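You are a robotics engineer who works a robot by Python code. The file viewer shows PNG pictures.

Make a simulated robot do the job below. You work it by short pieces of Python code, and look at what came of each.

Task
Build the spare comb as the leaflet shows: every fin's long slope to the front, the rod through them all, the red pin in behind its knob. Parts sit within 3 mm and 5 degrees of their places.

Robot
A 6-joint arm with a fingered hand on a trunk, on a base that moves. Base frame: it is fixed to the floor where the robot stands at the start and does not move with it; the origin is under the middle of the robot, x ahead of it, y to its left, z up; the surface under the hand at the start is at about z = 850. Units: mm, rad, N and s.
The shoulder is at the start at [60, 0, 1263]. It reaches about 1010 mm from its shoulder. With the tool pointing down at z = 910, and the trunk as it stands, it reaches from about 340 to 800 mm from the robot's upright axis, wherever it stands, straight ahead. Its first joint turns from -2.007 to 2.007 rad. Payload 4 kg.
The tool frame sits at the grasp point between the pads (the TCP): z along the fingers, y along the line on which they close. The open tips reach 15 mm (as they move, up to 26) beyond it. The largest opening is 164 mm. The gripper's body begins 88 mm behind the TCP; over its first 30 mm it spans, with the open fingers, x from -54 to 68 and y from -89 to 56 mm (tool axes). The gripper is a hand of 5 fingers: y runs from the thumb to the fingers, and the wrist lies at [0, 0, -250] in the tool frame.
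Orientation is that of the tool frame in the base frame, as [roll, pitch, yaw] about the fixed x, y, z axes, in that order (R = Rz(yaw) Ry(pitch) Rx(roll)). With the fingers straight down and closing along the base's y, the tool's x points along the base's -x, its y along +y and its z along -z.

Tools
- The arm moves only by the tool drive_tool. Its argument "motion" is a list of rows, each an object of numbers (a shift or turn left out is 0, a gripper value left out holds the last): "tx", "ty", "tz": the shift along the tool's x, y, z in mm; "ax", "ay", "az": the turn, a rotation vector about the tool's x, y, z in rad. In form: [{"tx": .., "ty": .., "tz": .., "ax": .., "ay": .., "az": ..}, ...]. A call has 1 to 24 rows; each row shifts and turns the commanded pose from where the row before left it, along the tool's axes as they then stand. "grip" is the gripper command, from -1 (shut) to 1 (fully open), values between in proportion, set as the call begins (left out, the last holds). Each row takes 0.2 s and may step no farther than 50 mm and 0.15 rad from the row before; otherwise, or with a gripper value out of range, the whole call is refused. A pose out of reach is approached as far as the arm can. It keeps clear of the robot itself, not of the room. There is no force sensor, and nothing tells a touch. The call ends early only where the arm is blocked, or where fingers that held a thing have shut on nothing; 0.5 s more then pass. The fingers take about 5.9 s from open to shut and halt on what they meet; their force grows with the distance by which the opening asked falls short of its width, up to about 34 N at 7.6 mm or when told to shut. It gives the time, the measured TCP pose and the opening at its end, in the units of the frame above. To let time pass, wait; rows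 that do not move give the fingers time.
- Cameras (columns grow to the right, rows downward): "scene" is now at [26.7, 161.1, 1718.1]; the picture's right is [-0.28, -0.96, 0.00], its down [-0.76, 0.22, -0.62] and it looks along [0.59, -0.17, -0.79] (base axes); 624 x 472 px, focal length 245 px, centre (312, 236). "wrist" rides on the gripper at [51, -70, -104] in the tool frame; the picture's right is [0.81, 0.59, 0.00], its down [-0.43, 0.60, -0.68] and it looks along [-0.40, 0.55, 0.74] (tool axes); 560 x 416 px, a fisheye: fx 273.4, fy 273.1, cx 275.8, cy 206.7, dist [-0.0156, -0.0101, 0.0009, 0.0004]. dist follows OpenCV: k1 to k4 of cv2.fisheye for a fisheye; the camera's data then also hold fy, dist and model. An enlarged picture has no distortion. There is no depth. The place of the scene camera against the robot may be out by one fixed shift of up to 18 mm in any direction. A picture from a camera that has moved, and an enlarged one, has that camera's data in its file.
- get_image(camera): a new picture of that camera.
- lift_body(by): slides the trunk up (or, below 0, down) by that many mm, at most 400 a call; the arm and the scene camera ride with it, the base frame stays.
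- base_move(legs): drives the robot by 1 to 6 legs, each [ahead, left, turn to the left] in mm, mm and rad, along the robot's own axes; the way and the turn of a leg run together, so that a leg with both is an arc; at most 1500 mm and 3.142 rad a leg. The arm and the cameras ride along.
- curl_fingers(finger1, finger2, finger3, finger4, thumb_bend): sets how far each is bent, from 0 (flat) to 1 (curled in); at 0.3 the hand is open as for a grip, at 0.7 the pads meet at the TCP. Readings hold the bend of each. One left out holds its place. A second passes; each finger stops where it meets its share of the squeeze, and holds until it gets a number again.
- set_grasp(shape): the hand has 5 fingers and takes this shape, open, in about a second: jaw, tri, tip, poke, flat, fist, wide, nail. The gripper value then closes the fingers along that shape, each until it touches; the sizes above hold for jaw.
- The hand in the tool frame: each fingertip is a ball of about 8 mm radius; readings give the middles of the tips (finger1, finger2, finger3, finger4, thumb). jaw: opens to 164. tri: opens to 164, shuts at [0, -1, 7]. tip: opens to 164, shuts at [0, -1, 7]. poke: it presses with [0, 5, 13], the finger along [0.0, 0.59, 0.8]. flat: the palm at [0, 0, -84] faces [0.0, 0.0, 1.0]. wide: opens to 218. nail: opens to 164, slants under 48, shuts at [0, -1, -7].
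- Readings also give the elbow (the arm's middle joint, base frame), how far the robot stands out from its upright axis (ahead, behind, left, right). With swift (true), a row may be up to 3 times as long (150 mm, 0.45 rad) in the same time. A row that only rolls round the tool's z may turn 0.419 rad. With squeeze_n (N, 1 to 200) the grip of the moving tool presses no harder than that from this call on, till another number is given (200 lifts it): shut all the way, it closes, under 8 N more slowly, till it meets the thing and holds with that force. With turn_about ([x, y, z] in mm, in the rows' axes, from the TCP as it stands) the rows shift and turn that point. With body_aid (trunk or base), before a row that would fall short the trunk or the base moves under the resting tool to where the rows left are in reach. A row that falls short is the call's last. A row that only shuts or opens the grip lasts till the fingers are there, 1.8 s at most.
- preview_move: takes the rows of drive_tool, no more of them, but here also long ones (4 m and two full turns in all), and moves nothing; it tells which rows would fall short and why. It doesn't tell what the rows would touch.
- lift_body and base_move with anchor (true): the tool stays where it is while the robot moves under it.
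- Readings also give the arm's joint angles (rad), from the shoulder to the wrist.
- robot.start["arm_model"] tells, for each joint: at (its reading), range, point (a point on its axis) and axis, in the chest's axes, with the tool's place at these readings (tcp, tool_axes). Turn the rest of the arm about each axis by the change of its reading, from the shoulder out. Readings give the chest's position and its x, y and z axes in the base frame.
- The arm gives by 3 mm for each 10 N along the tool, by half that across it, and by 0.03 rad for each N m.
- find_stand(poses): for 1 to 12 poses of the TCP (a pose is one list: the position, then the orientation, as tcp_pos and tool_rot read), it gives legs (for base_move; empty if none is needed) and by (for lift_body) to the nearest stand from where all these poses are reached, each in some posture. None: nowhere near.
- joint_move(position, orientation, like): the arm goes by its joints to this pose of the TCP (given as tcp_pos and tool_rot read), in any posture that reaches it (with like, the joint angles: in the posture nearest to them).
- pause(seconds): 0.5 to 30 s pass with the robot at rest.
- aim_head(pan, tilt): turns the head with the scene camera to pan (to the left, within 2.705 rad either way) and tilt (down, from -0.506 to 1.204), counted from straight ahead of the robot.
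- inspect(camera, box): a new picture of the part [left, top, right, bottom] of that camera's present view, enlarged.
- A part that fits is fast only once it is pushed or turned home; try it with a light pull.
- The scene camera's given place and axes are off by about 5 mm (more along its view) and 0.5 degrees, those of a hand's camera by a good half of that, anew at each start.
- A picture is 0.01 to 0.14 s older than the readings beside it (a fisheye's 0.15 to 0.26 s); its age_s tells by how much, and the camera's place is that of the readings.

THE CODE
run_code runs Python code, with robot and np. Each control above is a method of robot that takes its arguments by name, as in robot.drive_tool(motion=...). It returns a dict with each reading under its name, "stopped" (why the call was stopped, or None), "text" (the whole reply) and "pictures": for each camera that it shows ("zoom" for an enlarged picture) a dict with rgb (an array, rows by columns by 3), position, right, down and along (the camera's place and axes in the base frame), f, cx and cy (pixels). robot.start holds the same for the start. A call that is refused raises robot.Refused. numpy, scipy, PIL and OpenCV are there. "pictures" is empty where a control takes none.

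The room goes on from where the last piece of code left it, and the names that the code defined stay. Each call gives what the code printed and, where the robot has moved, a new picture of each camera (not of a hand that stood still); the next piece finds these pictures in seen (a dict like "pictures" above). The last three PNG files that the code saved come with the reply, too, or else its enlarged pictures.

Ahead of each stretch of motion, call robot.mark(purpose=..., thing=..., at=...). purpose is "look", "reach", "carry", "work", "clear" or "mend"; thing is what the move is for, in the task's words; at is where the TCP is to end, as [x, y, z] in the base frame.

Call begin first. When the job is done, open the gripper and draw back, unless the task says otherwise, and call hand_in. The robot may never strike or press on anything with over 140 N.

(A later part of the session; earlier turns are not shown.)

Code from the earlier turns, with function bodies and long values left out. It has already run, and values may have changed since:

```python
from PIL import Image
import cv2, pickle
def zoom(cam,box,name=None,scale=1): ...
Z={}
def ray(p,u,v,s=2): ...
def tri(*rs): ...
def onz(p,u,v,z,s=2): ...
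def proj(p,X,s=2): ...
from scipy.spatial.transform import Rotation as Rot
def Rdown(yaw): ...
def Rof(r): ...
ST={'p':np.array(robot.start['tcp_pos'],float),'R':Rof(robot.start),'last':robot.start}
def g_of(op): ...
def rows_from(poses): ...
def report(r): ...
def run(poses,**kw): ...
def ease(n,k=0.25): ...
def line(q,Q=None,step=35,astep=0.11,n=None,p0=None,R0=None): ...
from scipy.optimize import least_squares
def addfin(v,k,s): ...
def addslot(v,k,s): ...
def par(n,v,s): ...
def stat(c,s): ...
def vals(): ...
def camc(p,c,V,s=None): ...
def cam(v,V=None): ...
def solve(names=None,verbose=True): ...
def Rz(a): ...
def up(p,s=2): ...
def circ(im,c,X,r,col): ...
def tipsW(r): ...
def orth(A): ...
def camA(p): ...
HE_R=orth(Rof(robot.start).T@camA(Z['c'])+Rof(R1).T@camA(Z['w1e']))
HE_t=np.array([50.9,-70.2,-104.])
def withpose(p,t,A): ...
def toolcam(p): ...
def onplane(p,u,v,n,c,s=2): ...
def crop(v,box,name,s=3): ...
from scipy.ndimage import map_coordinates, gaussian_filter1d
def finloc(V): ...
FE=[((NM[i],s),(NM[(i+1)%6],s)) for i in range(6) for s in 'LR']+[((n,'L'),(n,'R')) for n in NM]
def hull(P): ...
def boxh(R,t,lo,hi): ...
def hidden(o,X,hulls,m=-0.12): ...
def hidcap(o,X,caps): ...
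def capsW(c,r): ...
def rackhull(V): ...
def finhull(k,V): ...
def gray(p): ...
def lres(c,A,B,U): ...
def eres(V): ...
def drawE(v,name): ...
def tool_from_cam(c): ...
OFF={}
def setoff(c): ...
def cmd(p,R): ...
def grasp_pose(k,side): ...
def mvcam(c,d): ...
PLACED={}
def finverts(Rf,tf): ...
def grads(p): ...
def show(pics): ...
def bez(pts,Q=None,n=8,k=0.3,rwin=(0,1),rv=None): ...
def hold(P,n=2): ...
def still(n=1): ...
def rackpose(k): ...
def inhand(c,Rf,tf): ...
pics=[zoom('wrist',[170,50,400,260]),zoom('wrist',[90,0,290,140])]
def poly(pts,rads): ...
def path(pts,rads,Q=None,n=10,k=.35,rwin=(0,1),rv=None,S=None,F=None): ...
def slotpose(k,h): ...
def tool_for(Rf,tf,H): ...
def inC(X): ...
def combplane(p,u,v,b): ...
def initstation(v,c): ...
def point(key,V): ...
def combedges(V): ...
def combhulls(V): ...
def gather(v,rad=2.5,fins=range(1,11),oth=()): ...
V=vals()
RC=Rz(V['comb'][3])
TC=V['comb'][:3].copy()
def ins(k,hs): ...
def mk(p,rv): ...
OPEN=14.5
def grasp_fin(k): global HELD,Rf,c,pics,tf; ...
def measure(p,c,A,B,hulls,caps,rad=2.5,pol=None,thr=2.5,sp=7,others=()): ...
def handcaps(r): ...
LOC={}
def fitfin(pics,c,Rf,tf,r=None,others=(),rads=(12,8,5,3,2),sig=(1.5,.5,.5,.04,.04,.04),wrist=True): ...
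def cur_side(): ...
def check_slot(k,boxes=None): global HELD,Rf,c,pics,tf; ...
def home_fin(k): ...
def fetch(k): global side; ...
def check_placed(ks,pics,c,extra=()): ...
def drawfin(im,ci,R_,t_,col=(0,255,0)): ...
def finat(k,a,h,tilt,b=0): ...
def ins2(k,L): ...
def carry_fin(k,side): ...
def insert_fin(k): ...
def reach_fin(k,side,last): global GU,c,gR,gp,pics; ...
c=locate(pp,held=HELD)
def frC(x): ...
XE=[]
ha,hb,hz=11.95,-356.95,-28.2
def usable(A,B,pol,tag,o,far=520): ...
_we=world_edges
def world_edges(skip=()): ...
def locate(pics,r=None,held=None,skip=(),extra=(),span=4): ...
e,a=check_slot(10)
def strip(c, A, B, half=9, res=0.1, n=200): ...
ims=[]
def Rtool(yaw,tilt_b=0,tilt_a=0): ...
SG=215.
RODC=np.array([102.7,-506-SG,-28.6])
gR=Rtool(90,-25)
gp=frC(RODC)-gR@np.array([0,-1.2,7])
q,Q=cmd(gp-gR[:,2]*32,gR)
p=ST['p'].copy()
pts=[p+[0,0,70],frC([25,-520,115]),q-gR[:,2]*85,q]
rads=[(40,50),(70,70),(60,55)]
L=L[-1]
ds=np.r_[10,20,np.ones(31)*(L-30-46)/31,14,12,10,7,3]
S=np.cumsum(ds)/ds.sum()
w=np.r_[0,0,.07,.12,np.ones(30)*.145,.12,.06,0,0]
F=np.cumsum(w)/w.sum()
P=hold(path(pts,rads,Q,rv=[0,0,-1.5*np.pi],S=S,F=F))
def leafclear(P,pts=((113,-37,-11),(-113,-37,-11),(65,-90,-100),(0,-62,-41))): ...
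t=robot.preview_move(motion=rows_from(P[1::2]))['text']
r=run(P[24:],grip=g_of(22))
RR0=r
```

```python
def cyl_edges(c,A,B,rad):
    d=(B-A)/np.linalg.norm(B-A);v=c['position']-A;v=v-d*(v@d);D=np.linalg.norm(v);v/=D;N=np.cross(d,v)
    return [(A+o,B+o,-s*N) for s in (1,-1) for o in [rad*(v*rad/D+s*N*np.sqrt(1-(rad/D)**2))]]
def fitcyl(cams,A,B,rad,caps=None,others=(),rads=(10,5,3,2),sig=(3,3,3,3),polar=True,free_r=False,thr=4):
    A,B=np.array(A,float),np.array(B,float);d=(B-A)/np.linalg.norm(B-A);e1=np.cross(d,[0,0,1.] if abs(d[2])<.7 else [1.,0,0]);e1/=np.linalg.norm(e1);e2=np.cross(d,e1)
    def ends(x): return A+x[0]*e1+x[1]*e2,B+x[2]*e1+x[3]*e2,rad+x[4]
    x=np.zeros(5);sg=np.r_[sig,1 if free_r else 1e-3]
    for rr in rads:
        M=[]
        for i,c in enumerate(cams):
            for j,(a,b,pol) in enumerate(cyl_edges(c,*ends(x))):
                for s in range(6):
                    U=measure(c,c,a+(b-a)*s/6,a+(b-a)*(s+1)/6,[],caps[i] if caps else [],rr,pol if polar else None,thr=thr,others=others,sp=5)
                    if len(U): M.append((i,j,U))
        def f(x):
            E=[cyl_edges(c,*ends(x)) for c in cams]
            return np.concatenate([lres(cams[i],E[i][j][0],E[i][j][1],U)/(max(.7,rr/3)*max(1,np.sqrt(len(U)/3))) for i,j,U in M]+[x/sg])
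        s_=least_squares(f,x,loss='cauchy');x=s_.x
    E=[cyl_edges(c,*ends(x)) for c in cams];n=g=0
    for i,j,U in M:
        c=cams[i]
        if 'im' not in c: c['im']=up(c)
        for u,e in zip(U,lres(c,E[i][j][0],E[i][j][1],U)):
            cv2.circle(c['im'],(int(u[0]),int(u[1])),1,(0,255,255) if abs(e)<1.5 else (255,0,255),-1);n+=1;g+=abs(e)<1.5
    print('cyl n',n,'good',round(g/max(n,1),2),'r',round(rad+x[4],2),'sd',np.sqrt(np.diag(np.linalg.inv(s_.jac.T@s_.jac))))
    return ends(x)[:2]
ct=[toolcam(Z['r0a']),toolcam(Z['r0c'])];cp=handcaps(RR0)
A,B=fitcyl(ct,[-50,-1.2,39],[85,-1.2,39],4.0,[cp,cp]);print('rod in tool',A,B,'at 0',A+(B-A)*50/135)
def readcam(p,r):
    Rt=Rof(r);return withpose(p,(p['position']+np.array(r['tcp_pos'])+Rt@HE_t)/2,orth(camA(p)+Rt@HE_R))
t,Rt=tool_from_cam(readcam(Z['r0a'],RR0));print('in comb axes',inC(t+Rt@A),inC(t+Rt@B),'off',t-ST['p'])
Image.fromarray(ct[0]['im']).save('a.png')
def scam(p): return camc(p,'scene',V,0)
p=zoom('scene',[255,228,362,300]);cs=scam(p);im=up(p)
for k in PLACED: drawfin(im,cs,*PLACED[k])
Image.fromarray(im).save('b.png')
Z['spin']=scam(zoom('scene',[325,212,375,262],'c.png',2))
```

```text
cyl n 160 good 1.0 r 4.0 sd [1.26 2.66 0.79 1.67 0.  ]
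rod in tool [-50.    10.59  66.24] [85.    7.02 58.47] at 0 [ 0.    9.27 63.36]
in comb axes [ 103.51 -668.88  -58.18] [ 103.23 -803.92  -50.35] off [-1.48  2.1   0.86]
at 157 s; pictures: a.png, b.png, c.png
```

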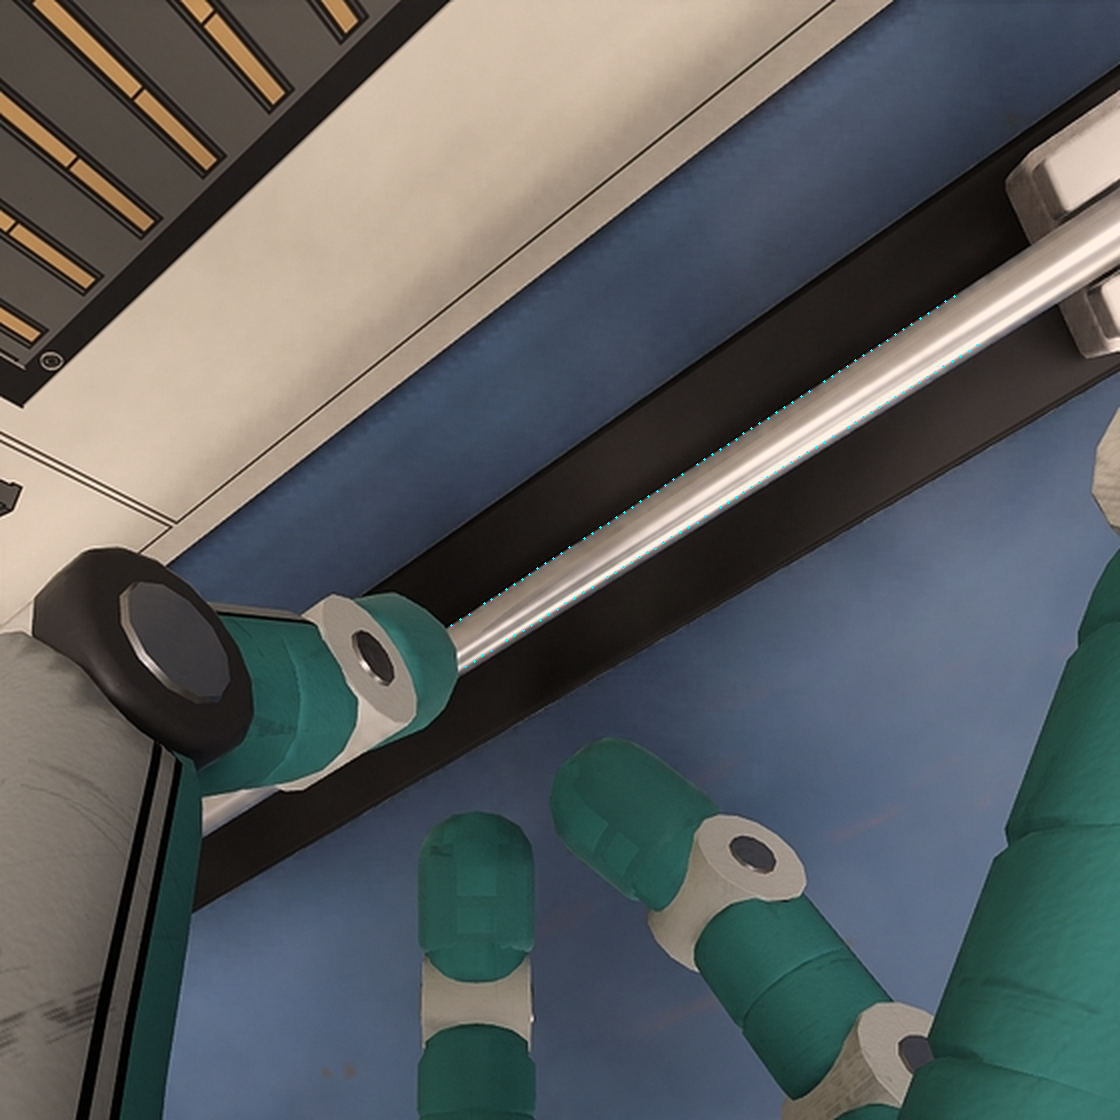

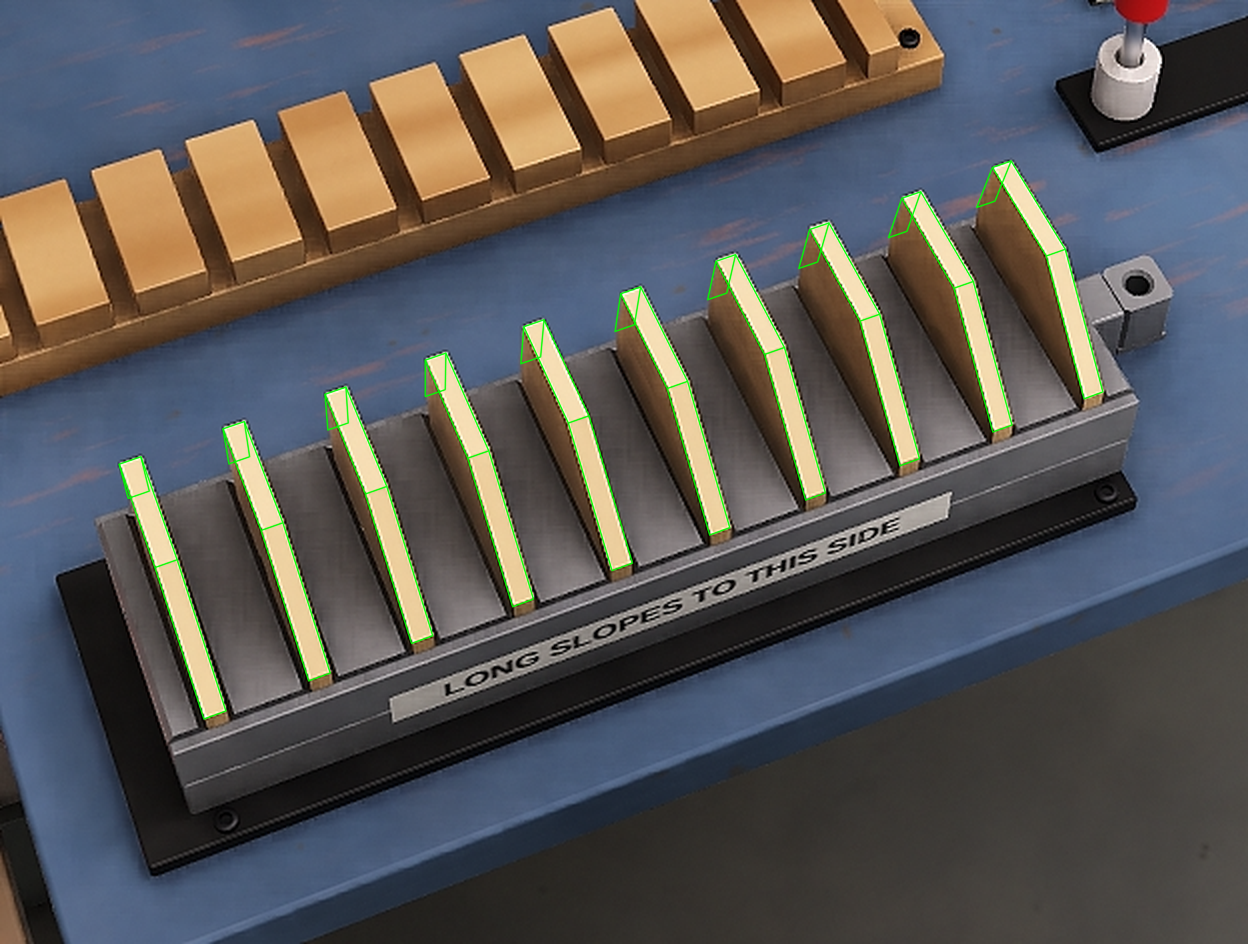

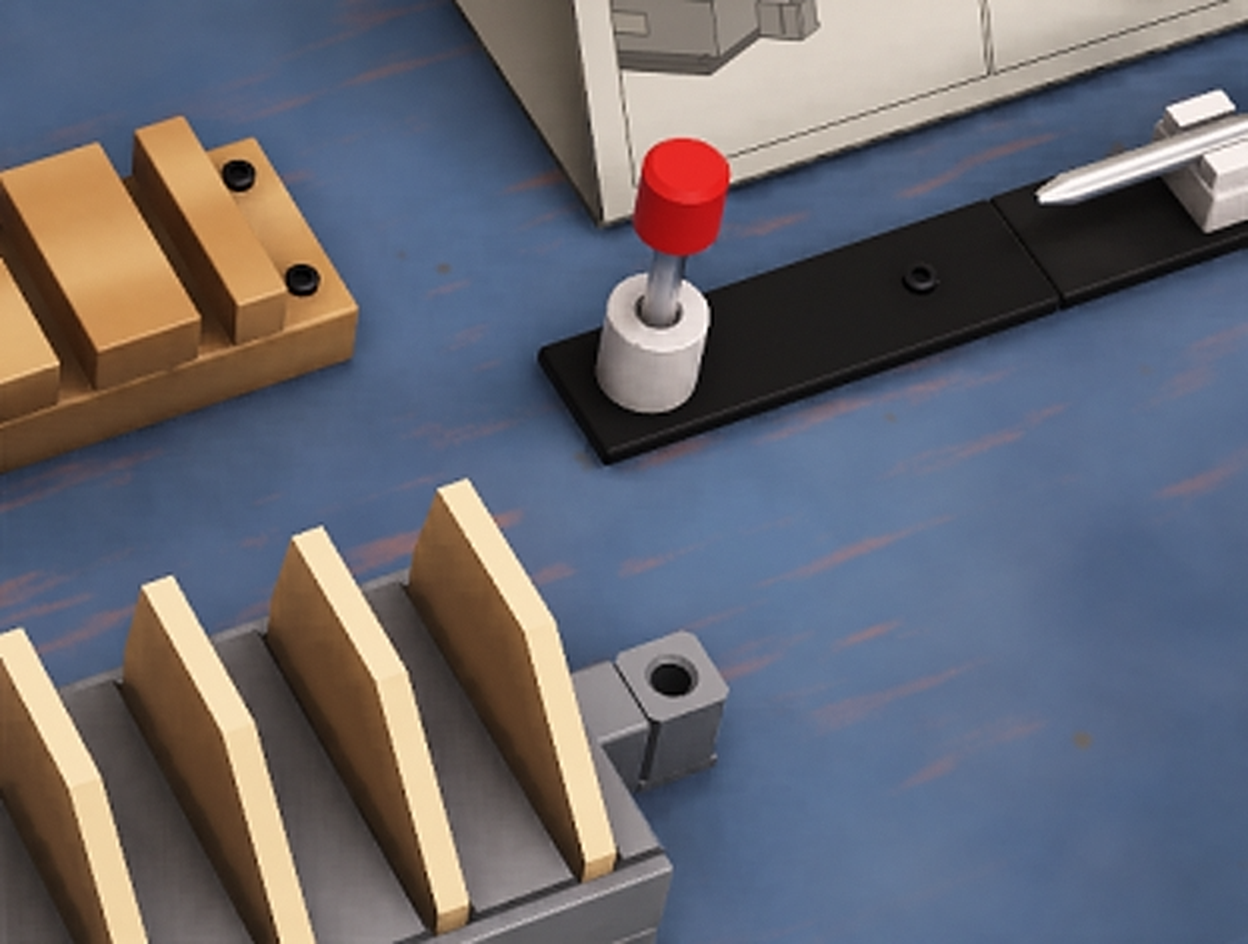

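```python
c0=readcam(Z['r0a'],RR0)
p=zoom('wrist',[270,70,380,170]);cz=readcam(p,RR0)
ims=[]
for cc in [cz,cam('i')]:
    S,w,N=strip(cc,frC([103,-660,-29]),frC([103,-800,-29]),10,1/20,900);print(RC.T@N);ims.append(S.astype(np.uint8))
    m=S[:,(400 if cc is cz else 50):(600 if cc is cz else 250)].mean(1);print([(round(a,1),int(b)) for a,b in zip(w[90:310:6],m[90:310:6,1])])
Image.fromarray(np.concatenate(ims)).save('a.png')
```

```text
[ 1.   -0.   -0.01]
[(np.float64(-5.5), 23), (np.float64(-5.2), 23), (np.float64(-4.9), 23), (np.float64(-4.6), 23), (np.float64(-4.3), 23), (np.float64(-4.0), 24), (np.float64(-3.7), 33), (np.float64(-3.4), 75), (np.float64(-3.1), 104), (np.float64(-2.8), 160), (np.float64(-2.5), 222), (np.float64(-2.2), 230), (np.float64(-1.9), 198), (np.float64(-1.6), 148), (np.float64(-1.3), 138), (np.float64(-1.0), 128), (np.float64(-0.7), 156), (np.float64(-0.4), 175), (np.float64(-0.1), 162), (np.float64(0.2), 152), (np.float64(0.5), 144), (np.float64(0.8), 135), (np.float64(1.1), 132), (np.float64(1.4), 129), (np.float64(1.7), 125), (np.float64(2.0), 119), (np.float64(2.3), 113), (np.float64(2.6), 106), (np.float64(2.9), 106), (np.float64(3.2), 100), (np.float64(3.5), 92), (np.float64(3.8), 75), (np.float64(4.1), 46), (np.float64(4.4), 15), (np.float64(4.7), 16), (np.float64(5.0), 16), (np.float64(5.3), 17)]
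[ 0.89 -0.    0.45]
[(np.float64(-5.5), 16), (np.float64(-5.2), 16), (np.float64(-4.9), 17), (np.float64(-4.6), 11), (np.float64(-4.3), 6), (np.float64(-4.0), 22), (np.float64(-3.7), 60), (np.float64(-3.4), 92), (np.float64(-3.1), 104), (np.float64(-2.8), 115), (np.float64(-2.5), 135), (np.float64(-2.2), 158), (np.float64(-1.9), 172), (np.float64(-1.6), 179), (np.float64(-1.3), 181), (np.float64(-1.0), 176), (np.float64(-0.7), 166), (np.float64(-0.4), 173), (np.float64(-0.1), 209), (np.float64(0.2), 245), (np.float64(0.5), 254), (np.float64(0.8), 254), (np.float64(1.1), 254), (np.float64(1.4), 241), (np.float64(1.7), 213), (np.float64(2.0), 190), (np.float64(2.3), 181), (np.float64(2.6), 173), (np.float64(2.9), 161), (np.float64(3.2), 159), (np.float64(3.5), 177), (np.float64(3.8), 172), (np.float64(4.1), 107), (np.float64(4.4), 31), (np.float64(4.7), 8), (np.float64(5.0), 22), (np.float64(5.3), 30)]
at 157 s; pictures: a.png
```

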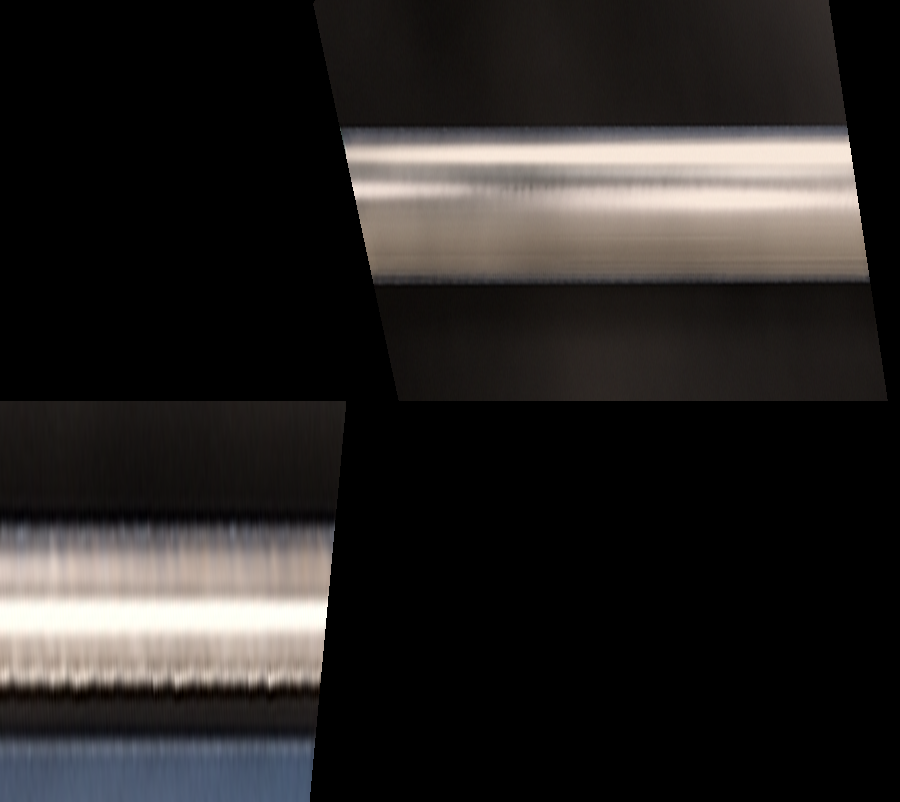

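```python
t,Rt=tool_from_cam(c0);t=t+[1.4,0,.3];OFF['p']=t-ST['p'];OFF['R']=Rt@ST['R'].T
RODC=np.array([104.65,-506.3-SG,-31.5]);print('rod in tool',Rt.T@(frC(RODC)-t))
gp=frC(RODC)-gR@np.array([0,-1.2,7.])
r=run(hold(line(*cmd(gp,gR),n=4),1));RR1=r
p=zoom('wrist',[235,80,385,230],'a.png',2);ct=toolcam(p)
def prof(c,A,B,half=7):
    S,w,N=strip(c,A,B,half,.05,100);m=S.mean(1)[:,2];g=gaussian_filter1d(m,1.5,order=1)*20
    from scipy.signal import find_peaks
    i,_=find_peaks(np.abs(g),height=25);return [(round(float(w[j]),2),int(g[j])) for j in i],N
print(prof(ct,[25,-1.2,7],[45,-1.2,7]));print(prof(ct,[45,-1.2,7],[60,-1.2,7]))
p=zoom('scene',[392,185,442,225]);cs=scam(p);im=up(p)
for X in tipsW(r): circ(im,cs,X,8.5,(255,0,0))
Image.fromarray(im).save('b.png')
```

```text
rod in tool [ 2.12 -0.49 41.99]
t 158.1 tcp [662.1, -525.6, 878.6] err [-1.5   0.72  0.89] rot err mrad [-1.93  4.49 -0.95] open 21.2 stopped None
([(-3.05, 302), (-2.05, 194), (-1.5, -214), (-0.7, -70), (-0.05, 161), (0.95, -82), (2.45, -26), (3.0, -29), (4.05, -41), (4.9, -175)], array([ 0.  , -0.85,  0.53]))
([(-3.05, 350), (-2.35, 265), (-1.35, -97), (-0.65, -169), (0.1, 160), (0.9, -146), (2.8, -28), (3.45, -71), (3.7, 33), (3.9, -34), (4.25, -76), (4.9, -164)], array([ 0.  , -0.85,  0.53]))
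at 158 s; pictures: scene, wrist, a.png, b.png
```

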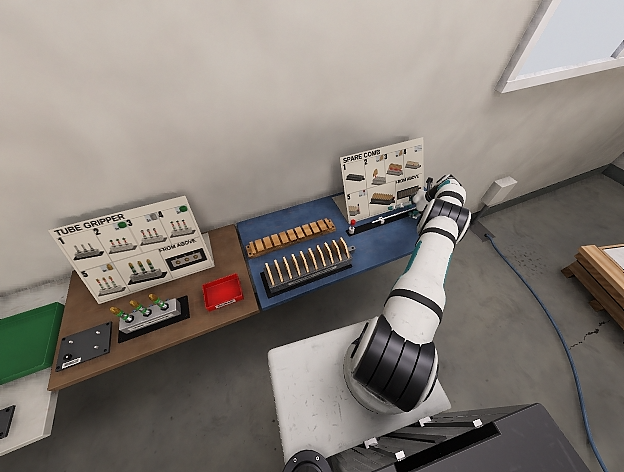

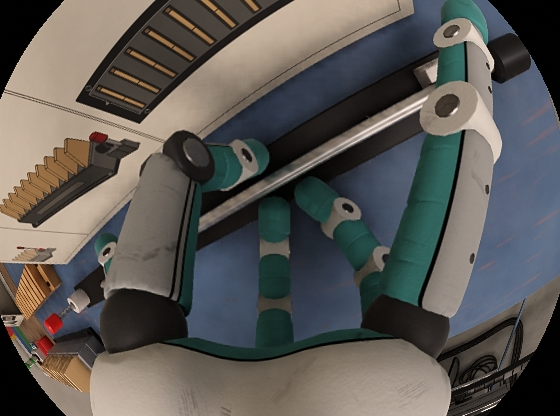

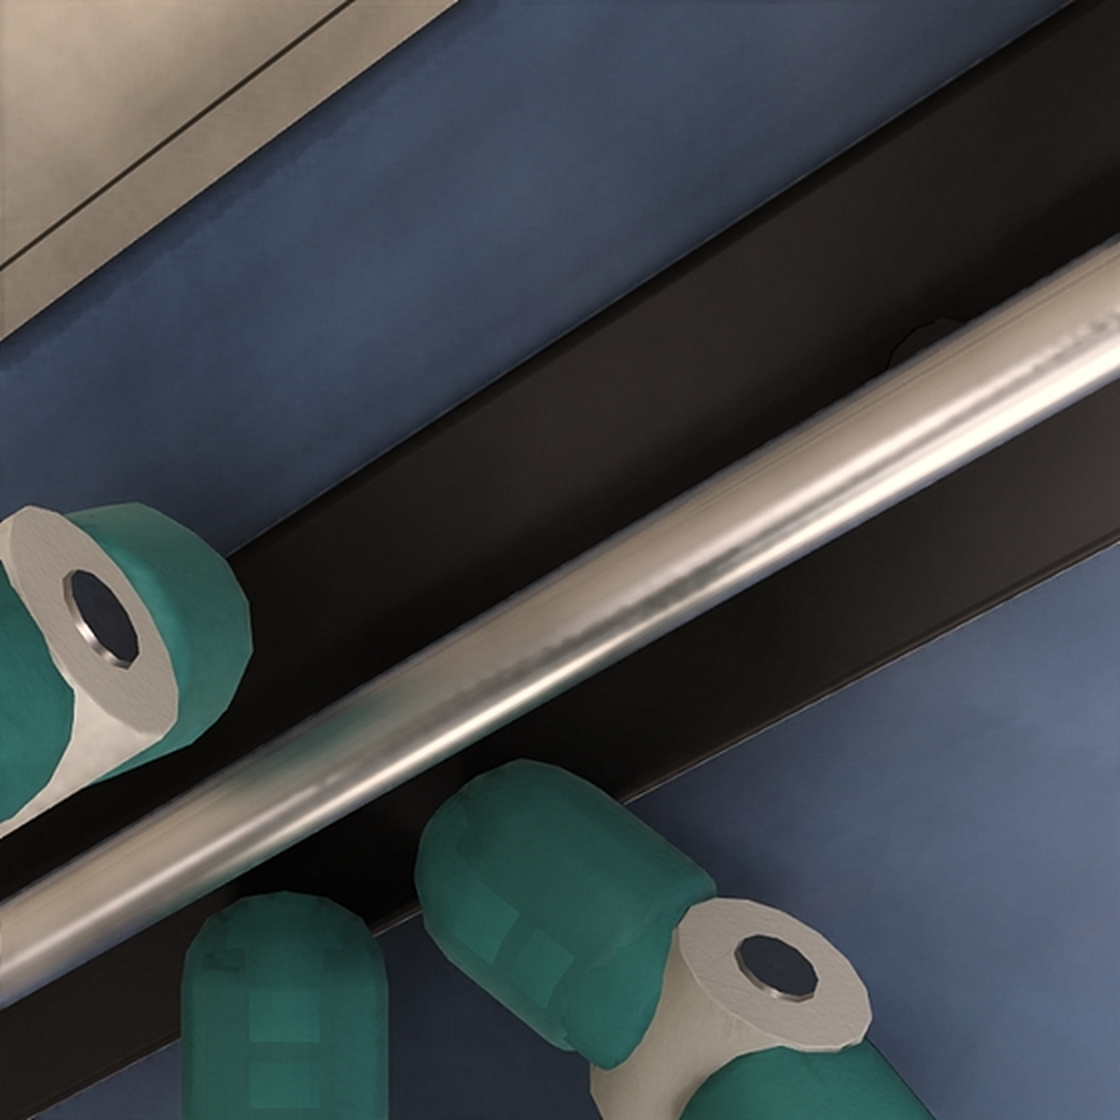

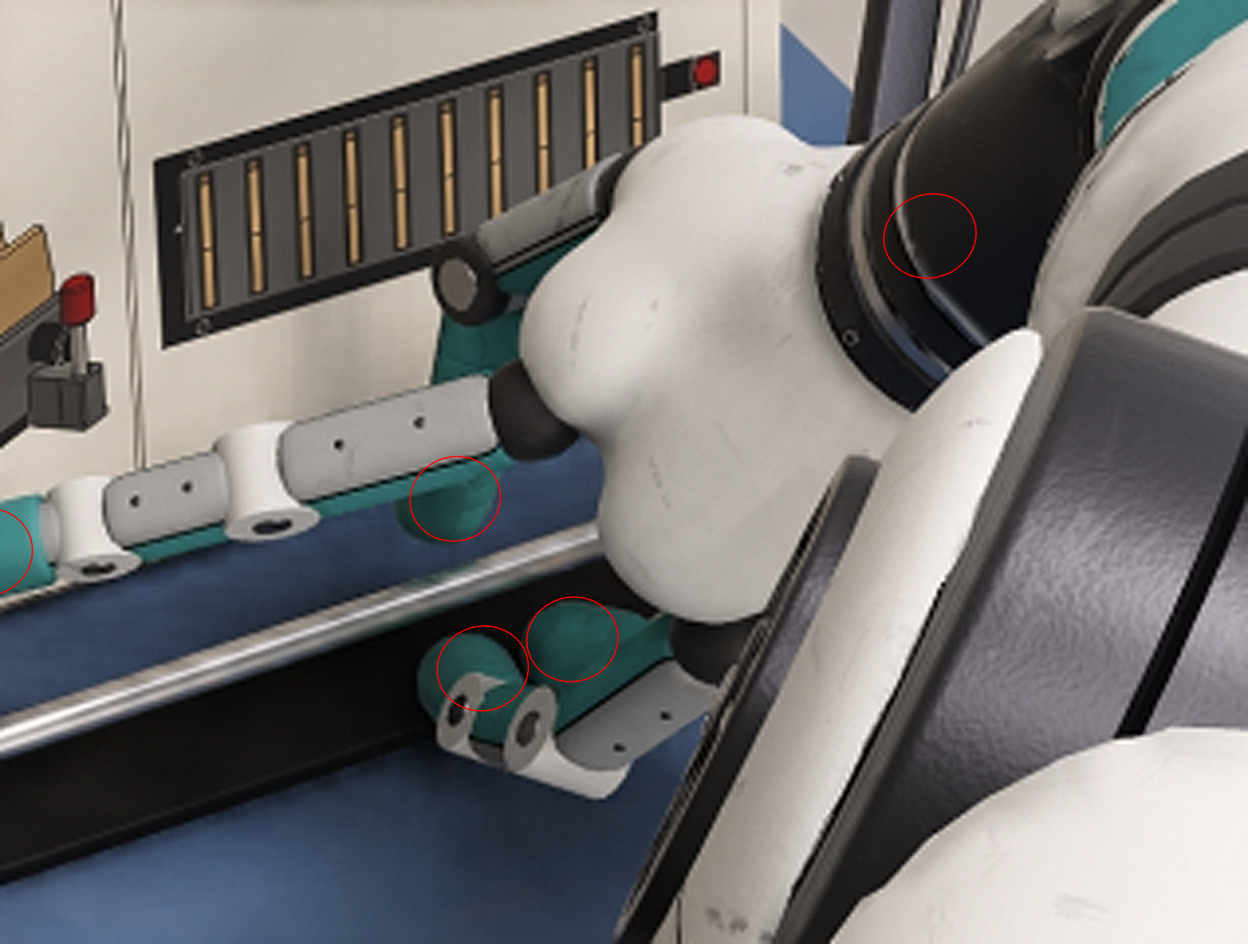

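```python
r=run(still(1),grip=-1,squeeze_n=30);print(r['fingertips'])
p=zoom('wrist',[235,80,385,230]);ct=toolcam(p);print(prof(ct,[25,-1.2,7],[45,-1.2,7])[0])
assert r['opening']>1.5
robot.mark(purpose='carry',thing='rod',at=frC([12,-335-SG,-6]).tolist())
r=run(hold(line(ST['p']+[0,0,26],n=4),1));print(r['fingertips'])
p=zoom('wrist',[235,80,385,230],'a.png',2);ct=toolcam(p);print(prof(ct,[25,-1.2,7],[35,-1.2,7])[0]);print(prof(ct,[50,-1.2,7],[60,-1.2,7])[0])
p=zoom('scene',[345,185,430,245],'b.png',2)
```

```text
t 159.8 tcp [662.2, -525.5, 878.6] err [-1.4   0.82  0.89] rot err mrad [-0.71  2.61 -1.94] open 2.7 stopped None
[[103.9, -34.4, -4.1], [7.3, 3.3, 5.0], [-5.4, 3.3, 5.6], [-103.2, -33.9, -2.9], [0.5, -3.7, 2.8]]
[]
t 161.3 tcp [663.1, -525.3, 904.3] err [-0.5   1.02  0.59] rot err mrad [ 0.28  2.72 -1.93] open 3.2 stopped None
[[97.4, -32.5, 1.7], [5.9, 2.8, 4.5], [-4.8, 3.8, 6.9], [-93.2, -30.5, 2.9], [-0.2, -4.4, 2.2]]
[(-6.75, 42), (-5.7, -38), (-2.1, -61), (-1.5, -70)]
[(-6.75, 47), (-5.9, 63), (-3.8, 75), (-3.65, 75), (-2.35, -80), (1.15, -61), (1.6, -68), (2.65, -30)]
at 161 s; pictures: scene, wrist, a.png, b.png
```

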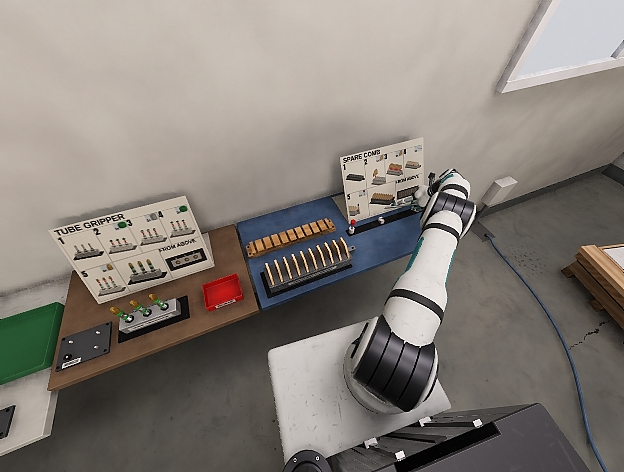

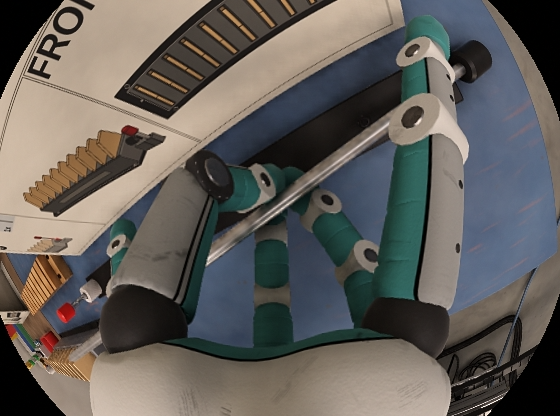

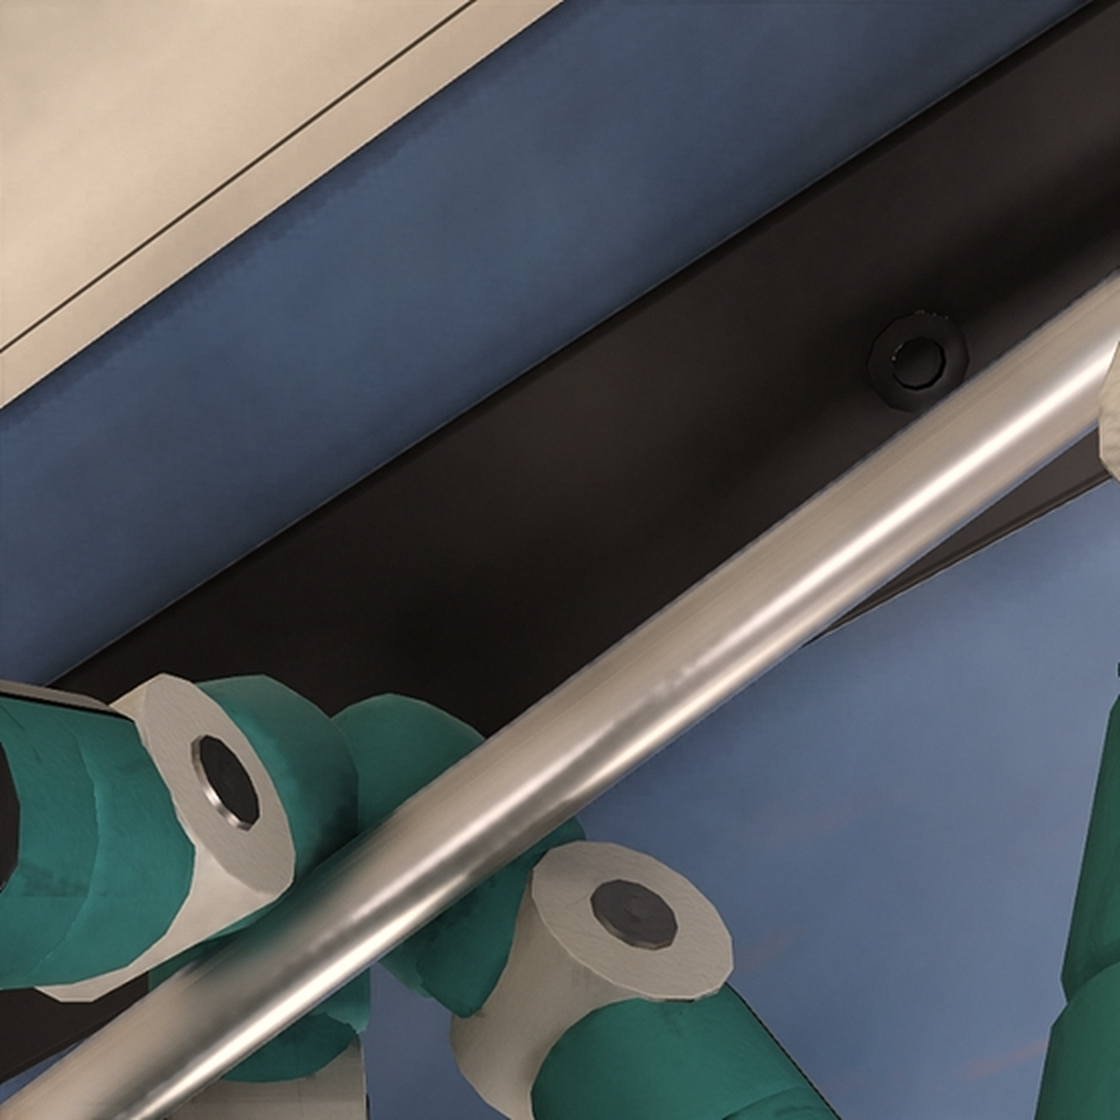

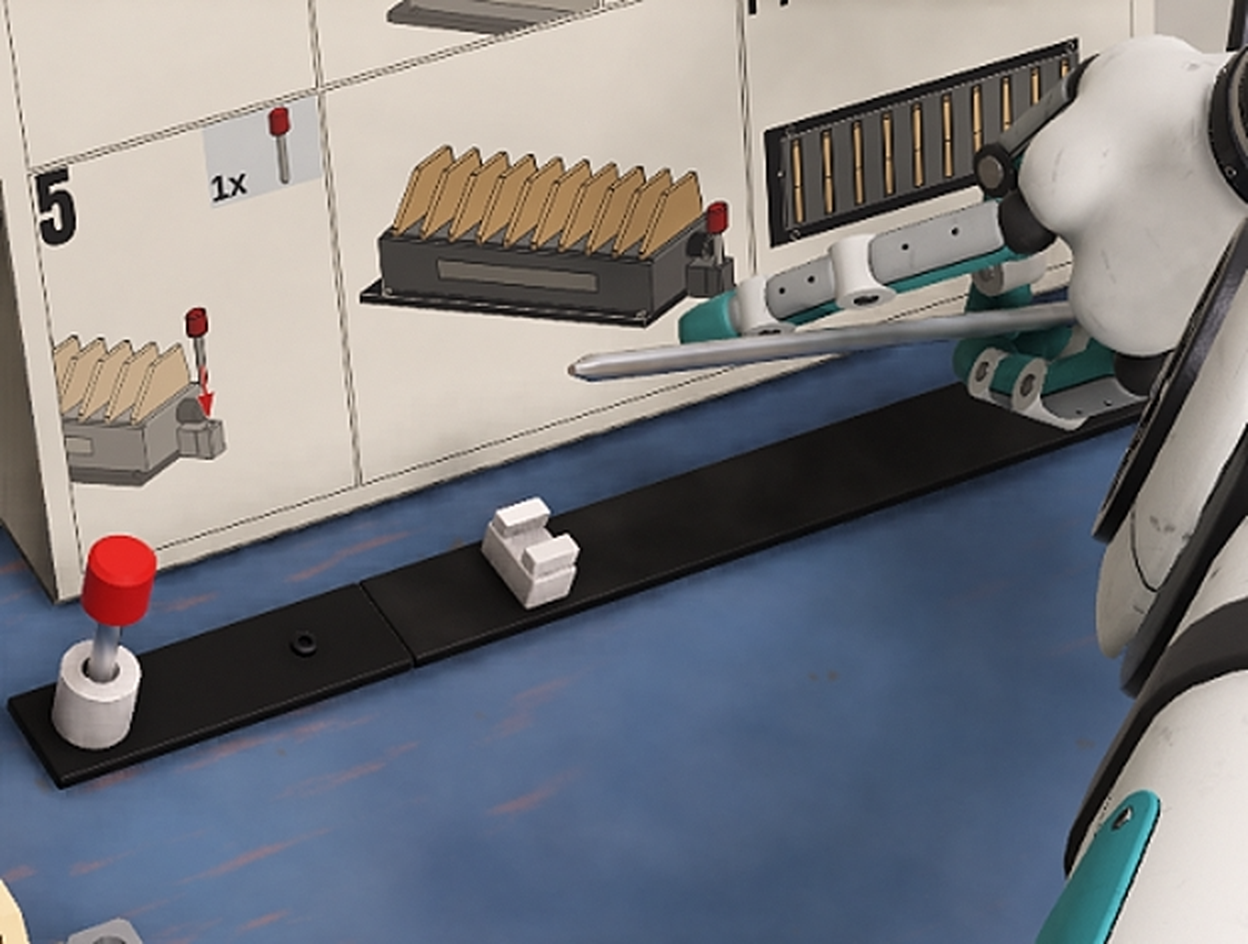

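```python
RR2=ST['last'];cs=scam(p)
p1=zoom('wrist',[420,20,520,120],'a.png',2);p2=zoom('wrist',[50,290,130,380],'b.png',2)
t,Rt=tool_from_cam(readcam(p1,RR2));t=t+[1.4,0,.3]
def wc(p): return withpose(p,t+Rt@HE_t,Rt@HE_R)
def plane(c,u0,u1):
    o,d0=ray(c,*u0);_,d1=ray(c,*u1);n=np.cross(d0,d1);n/=np.linalg.norm(n);return n,n@o
def line2(P1,P2,bs):
    return [inC(np.linalg.solve(np.array([P1[0],P2[0],RC[:,1]]),[P1[1],P2[1],RC[:,1]@TC+b])) for b in bs]
P1=plane(wc(ct),(60,1110),(1090,378));P2=plane(cs,(572,370),(1060,318))
for X in line2(P1,P2,[-510,-721,-815,-865]): print(X,Rt.T@(frC(X)-t))
print('tip',inC(onplane(cs,572,370,*P1)))
```

```text
[  83.86 -510.     78.4 ] [-212.06  -17.64  -79.02]
[  97.07 -721.      6.39] [-1.44  0.92 -7.07]
[ 102.96 -815.    -25.69] [92.39  9.18 24.98]
[ 106.09 -865.    -42.75] [142.3   13.58  42.03]
tip [  85.15 -530.63   71.36]
at 161 s; pictures: a.png, b.png
```

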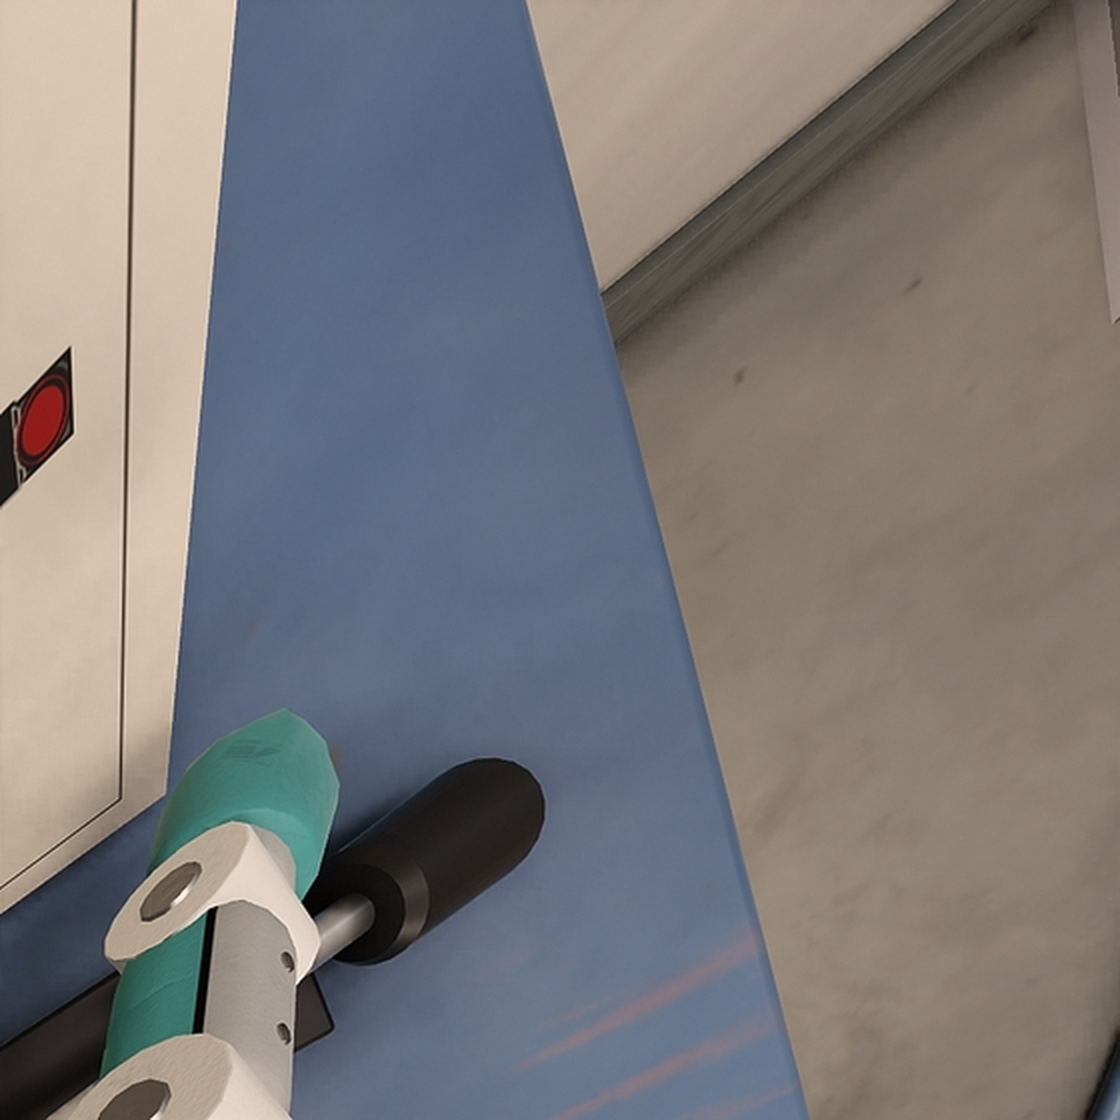

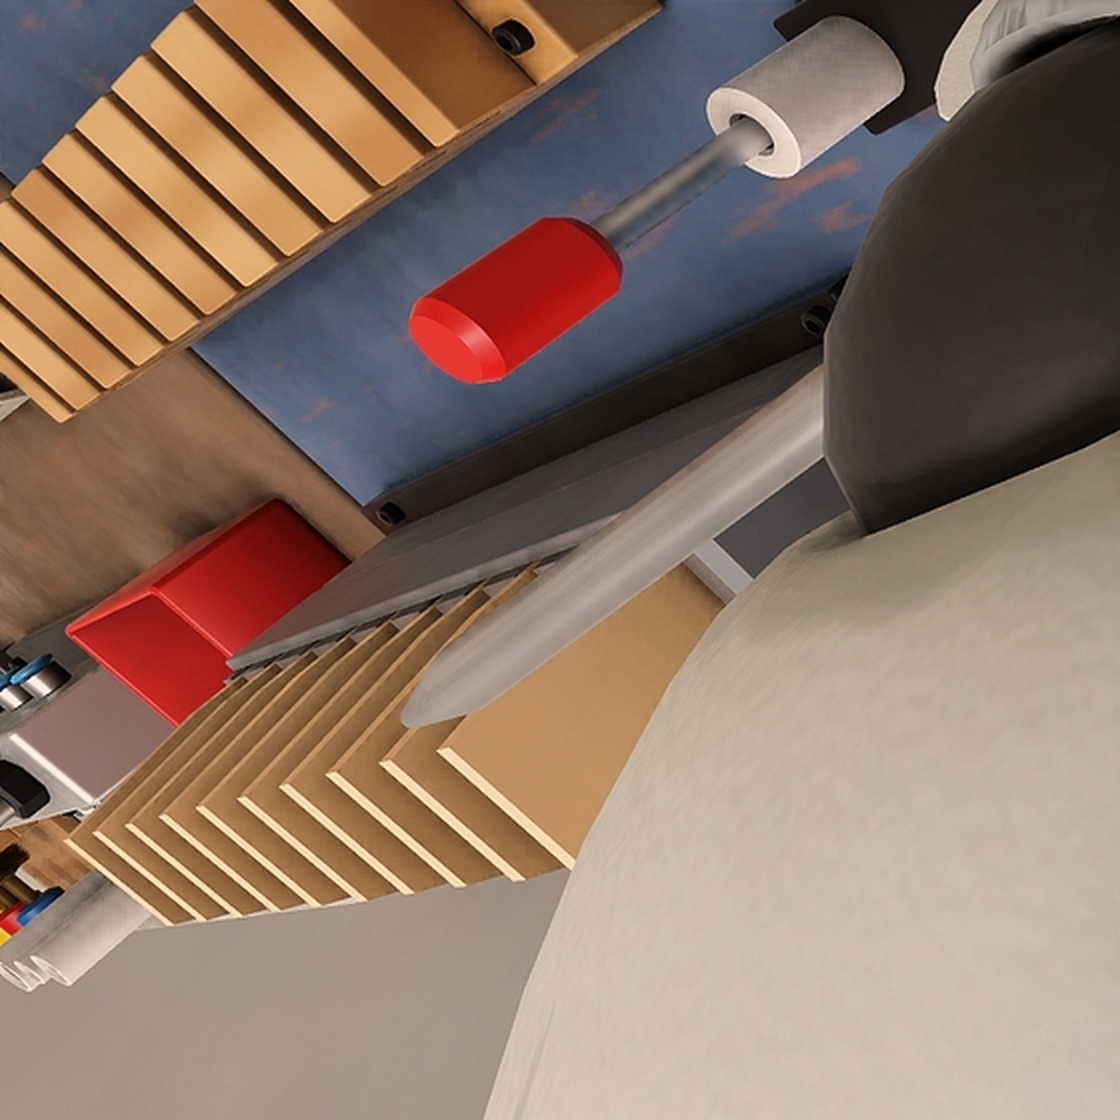

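```python
robot.mark(purpose='mend',thing='rod',at=(ST['p']+RC@np.array([7.3,21,-36])).tolist())
r=run(hold(line(ST['p']+RC@np.array([7.3,21,-30]),n=8),1));print(r['fingertips'])
def rodlook():
    global t,Rt,pw,ps
    r=ST['last'];pw=zoom('wrist',[195,80,395,280],'a.png',2);ps=scam(zoom('scene',[355,195,420,240],'b.png',2))
    t,Rt=tool_from_cam(readcam(pw,r));t=t+[1.4,0,.3];pw=wc(pw)
rodlook()
```

```text
t 163.3 tcp [667.7, -504.8, 875.6] err [-0.85 -0.15  1.89] rot err mrad [-0.71  2.61 -1.94] open 3.2 stopped None
[[97.4, -32.5, 1.7], [5.9, 2.8, 4.5], [-4.8, 3.8, 6.9], [-89.6, -29.0, 5.4], [-0.2, -4.4, 2.2]]
at 163 s; pictures: scene, wrist, a.png, b.png
```

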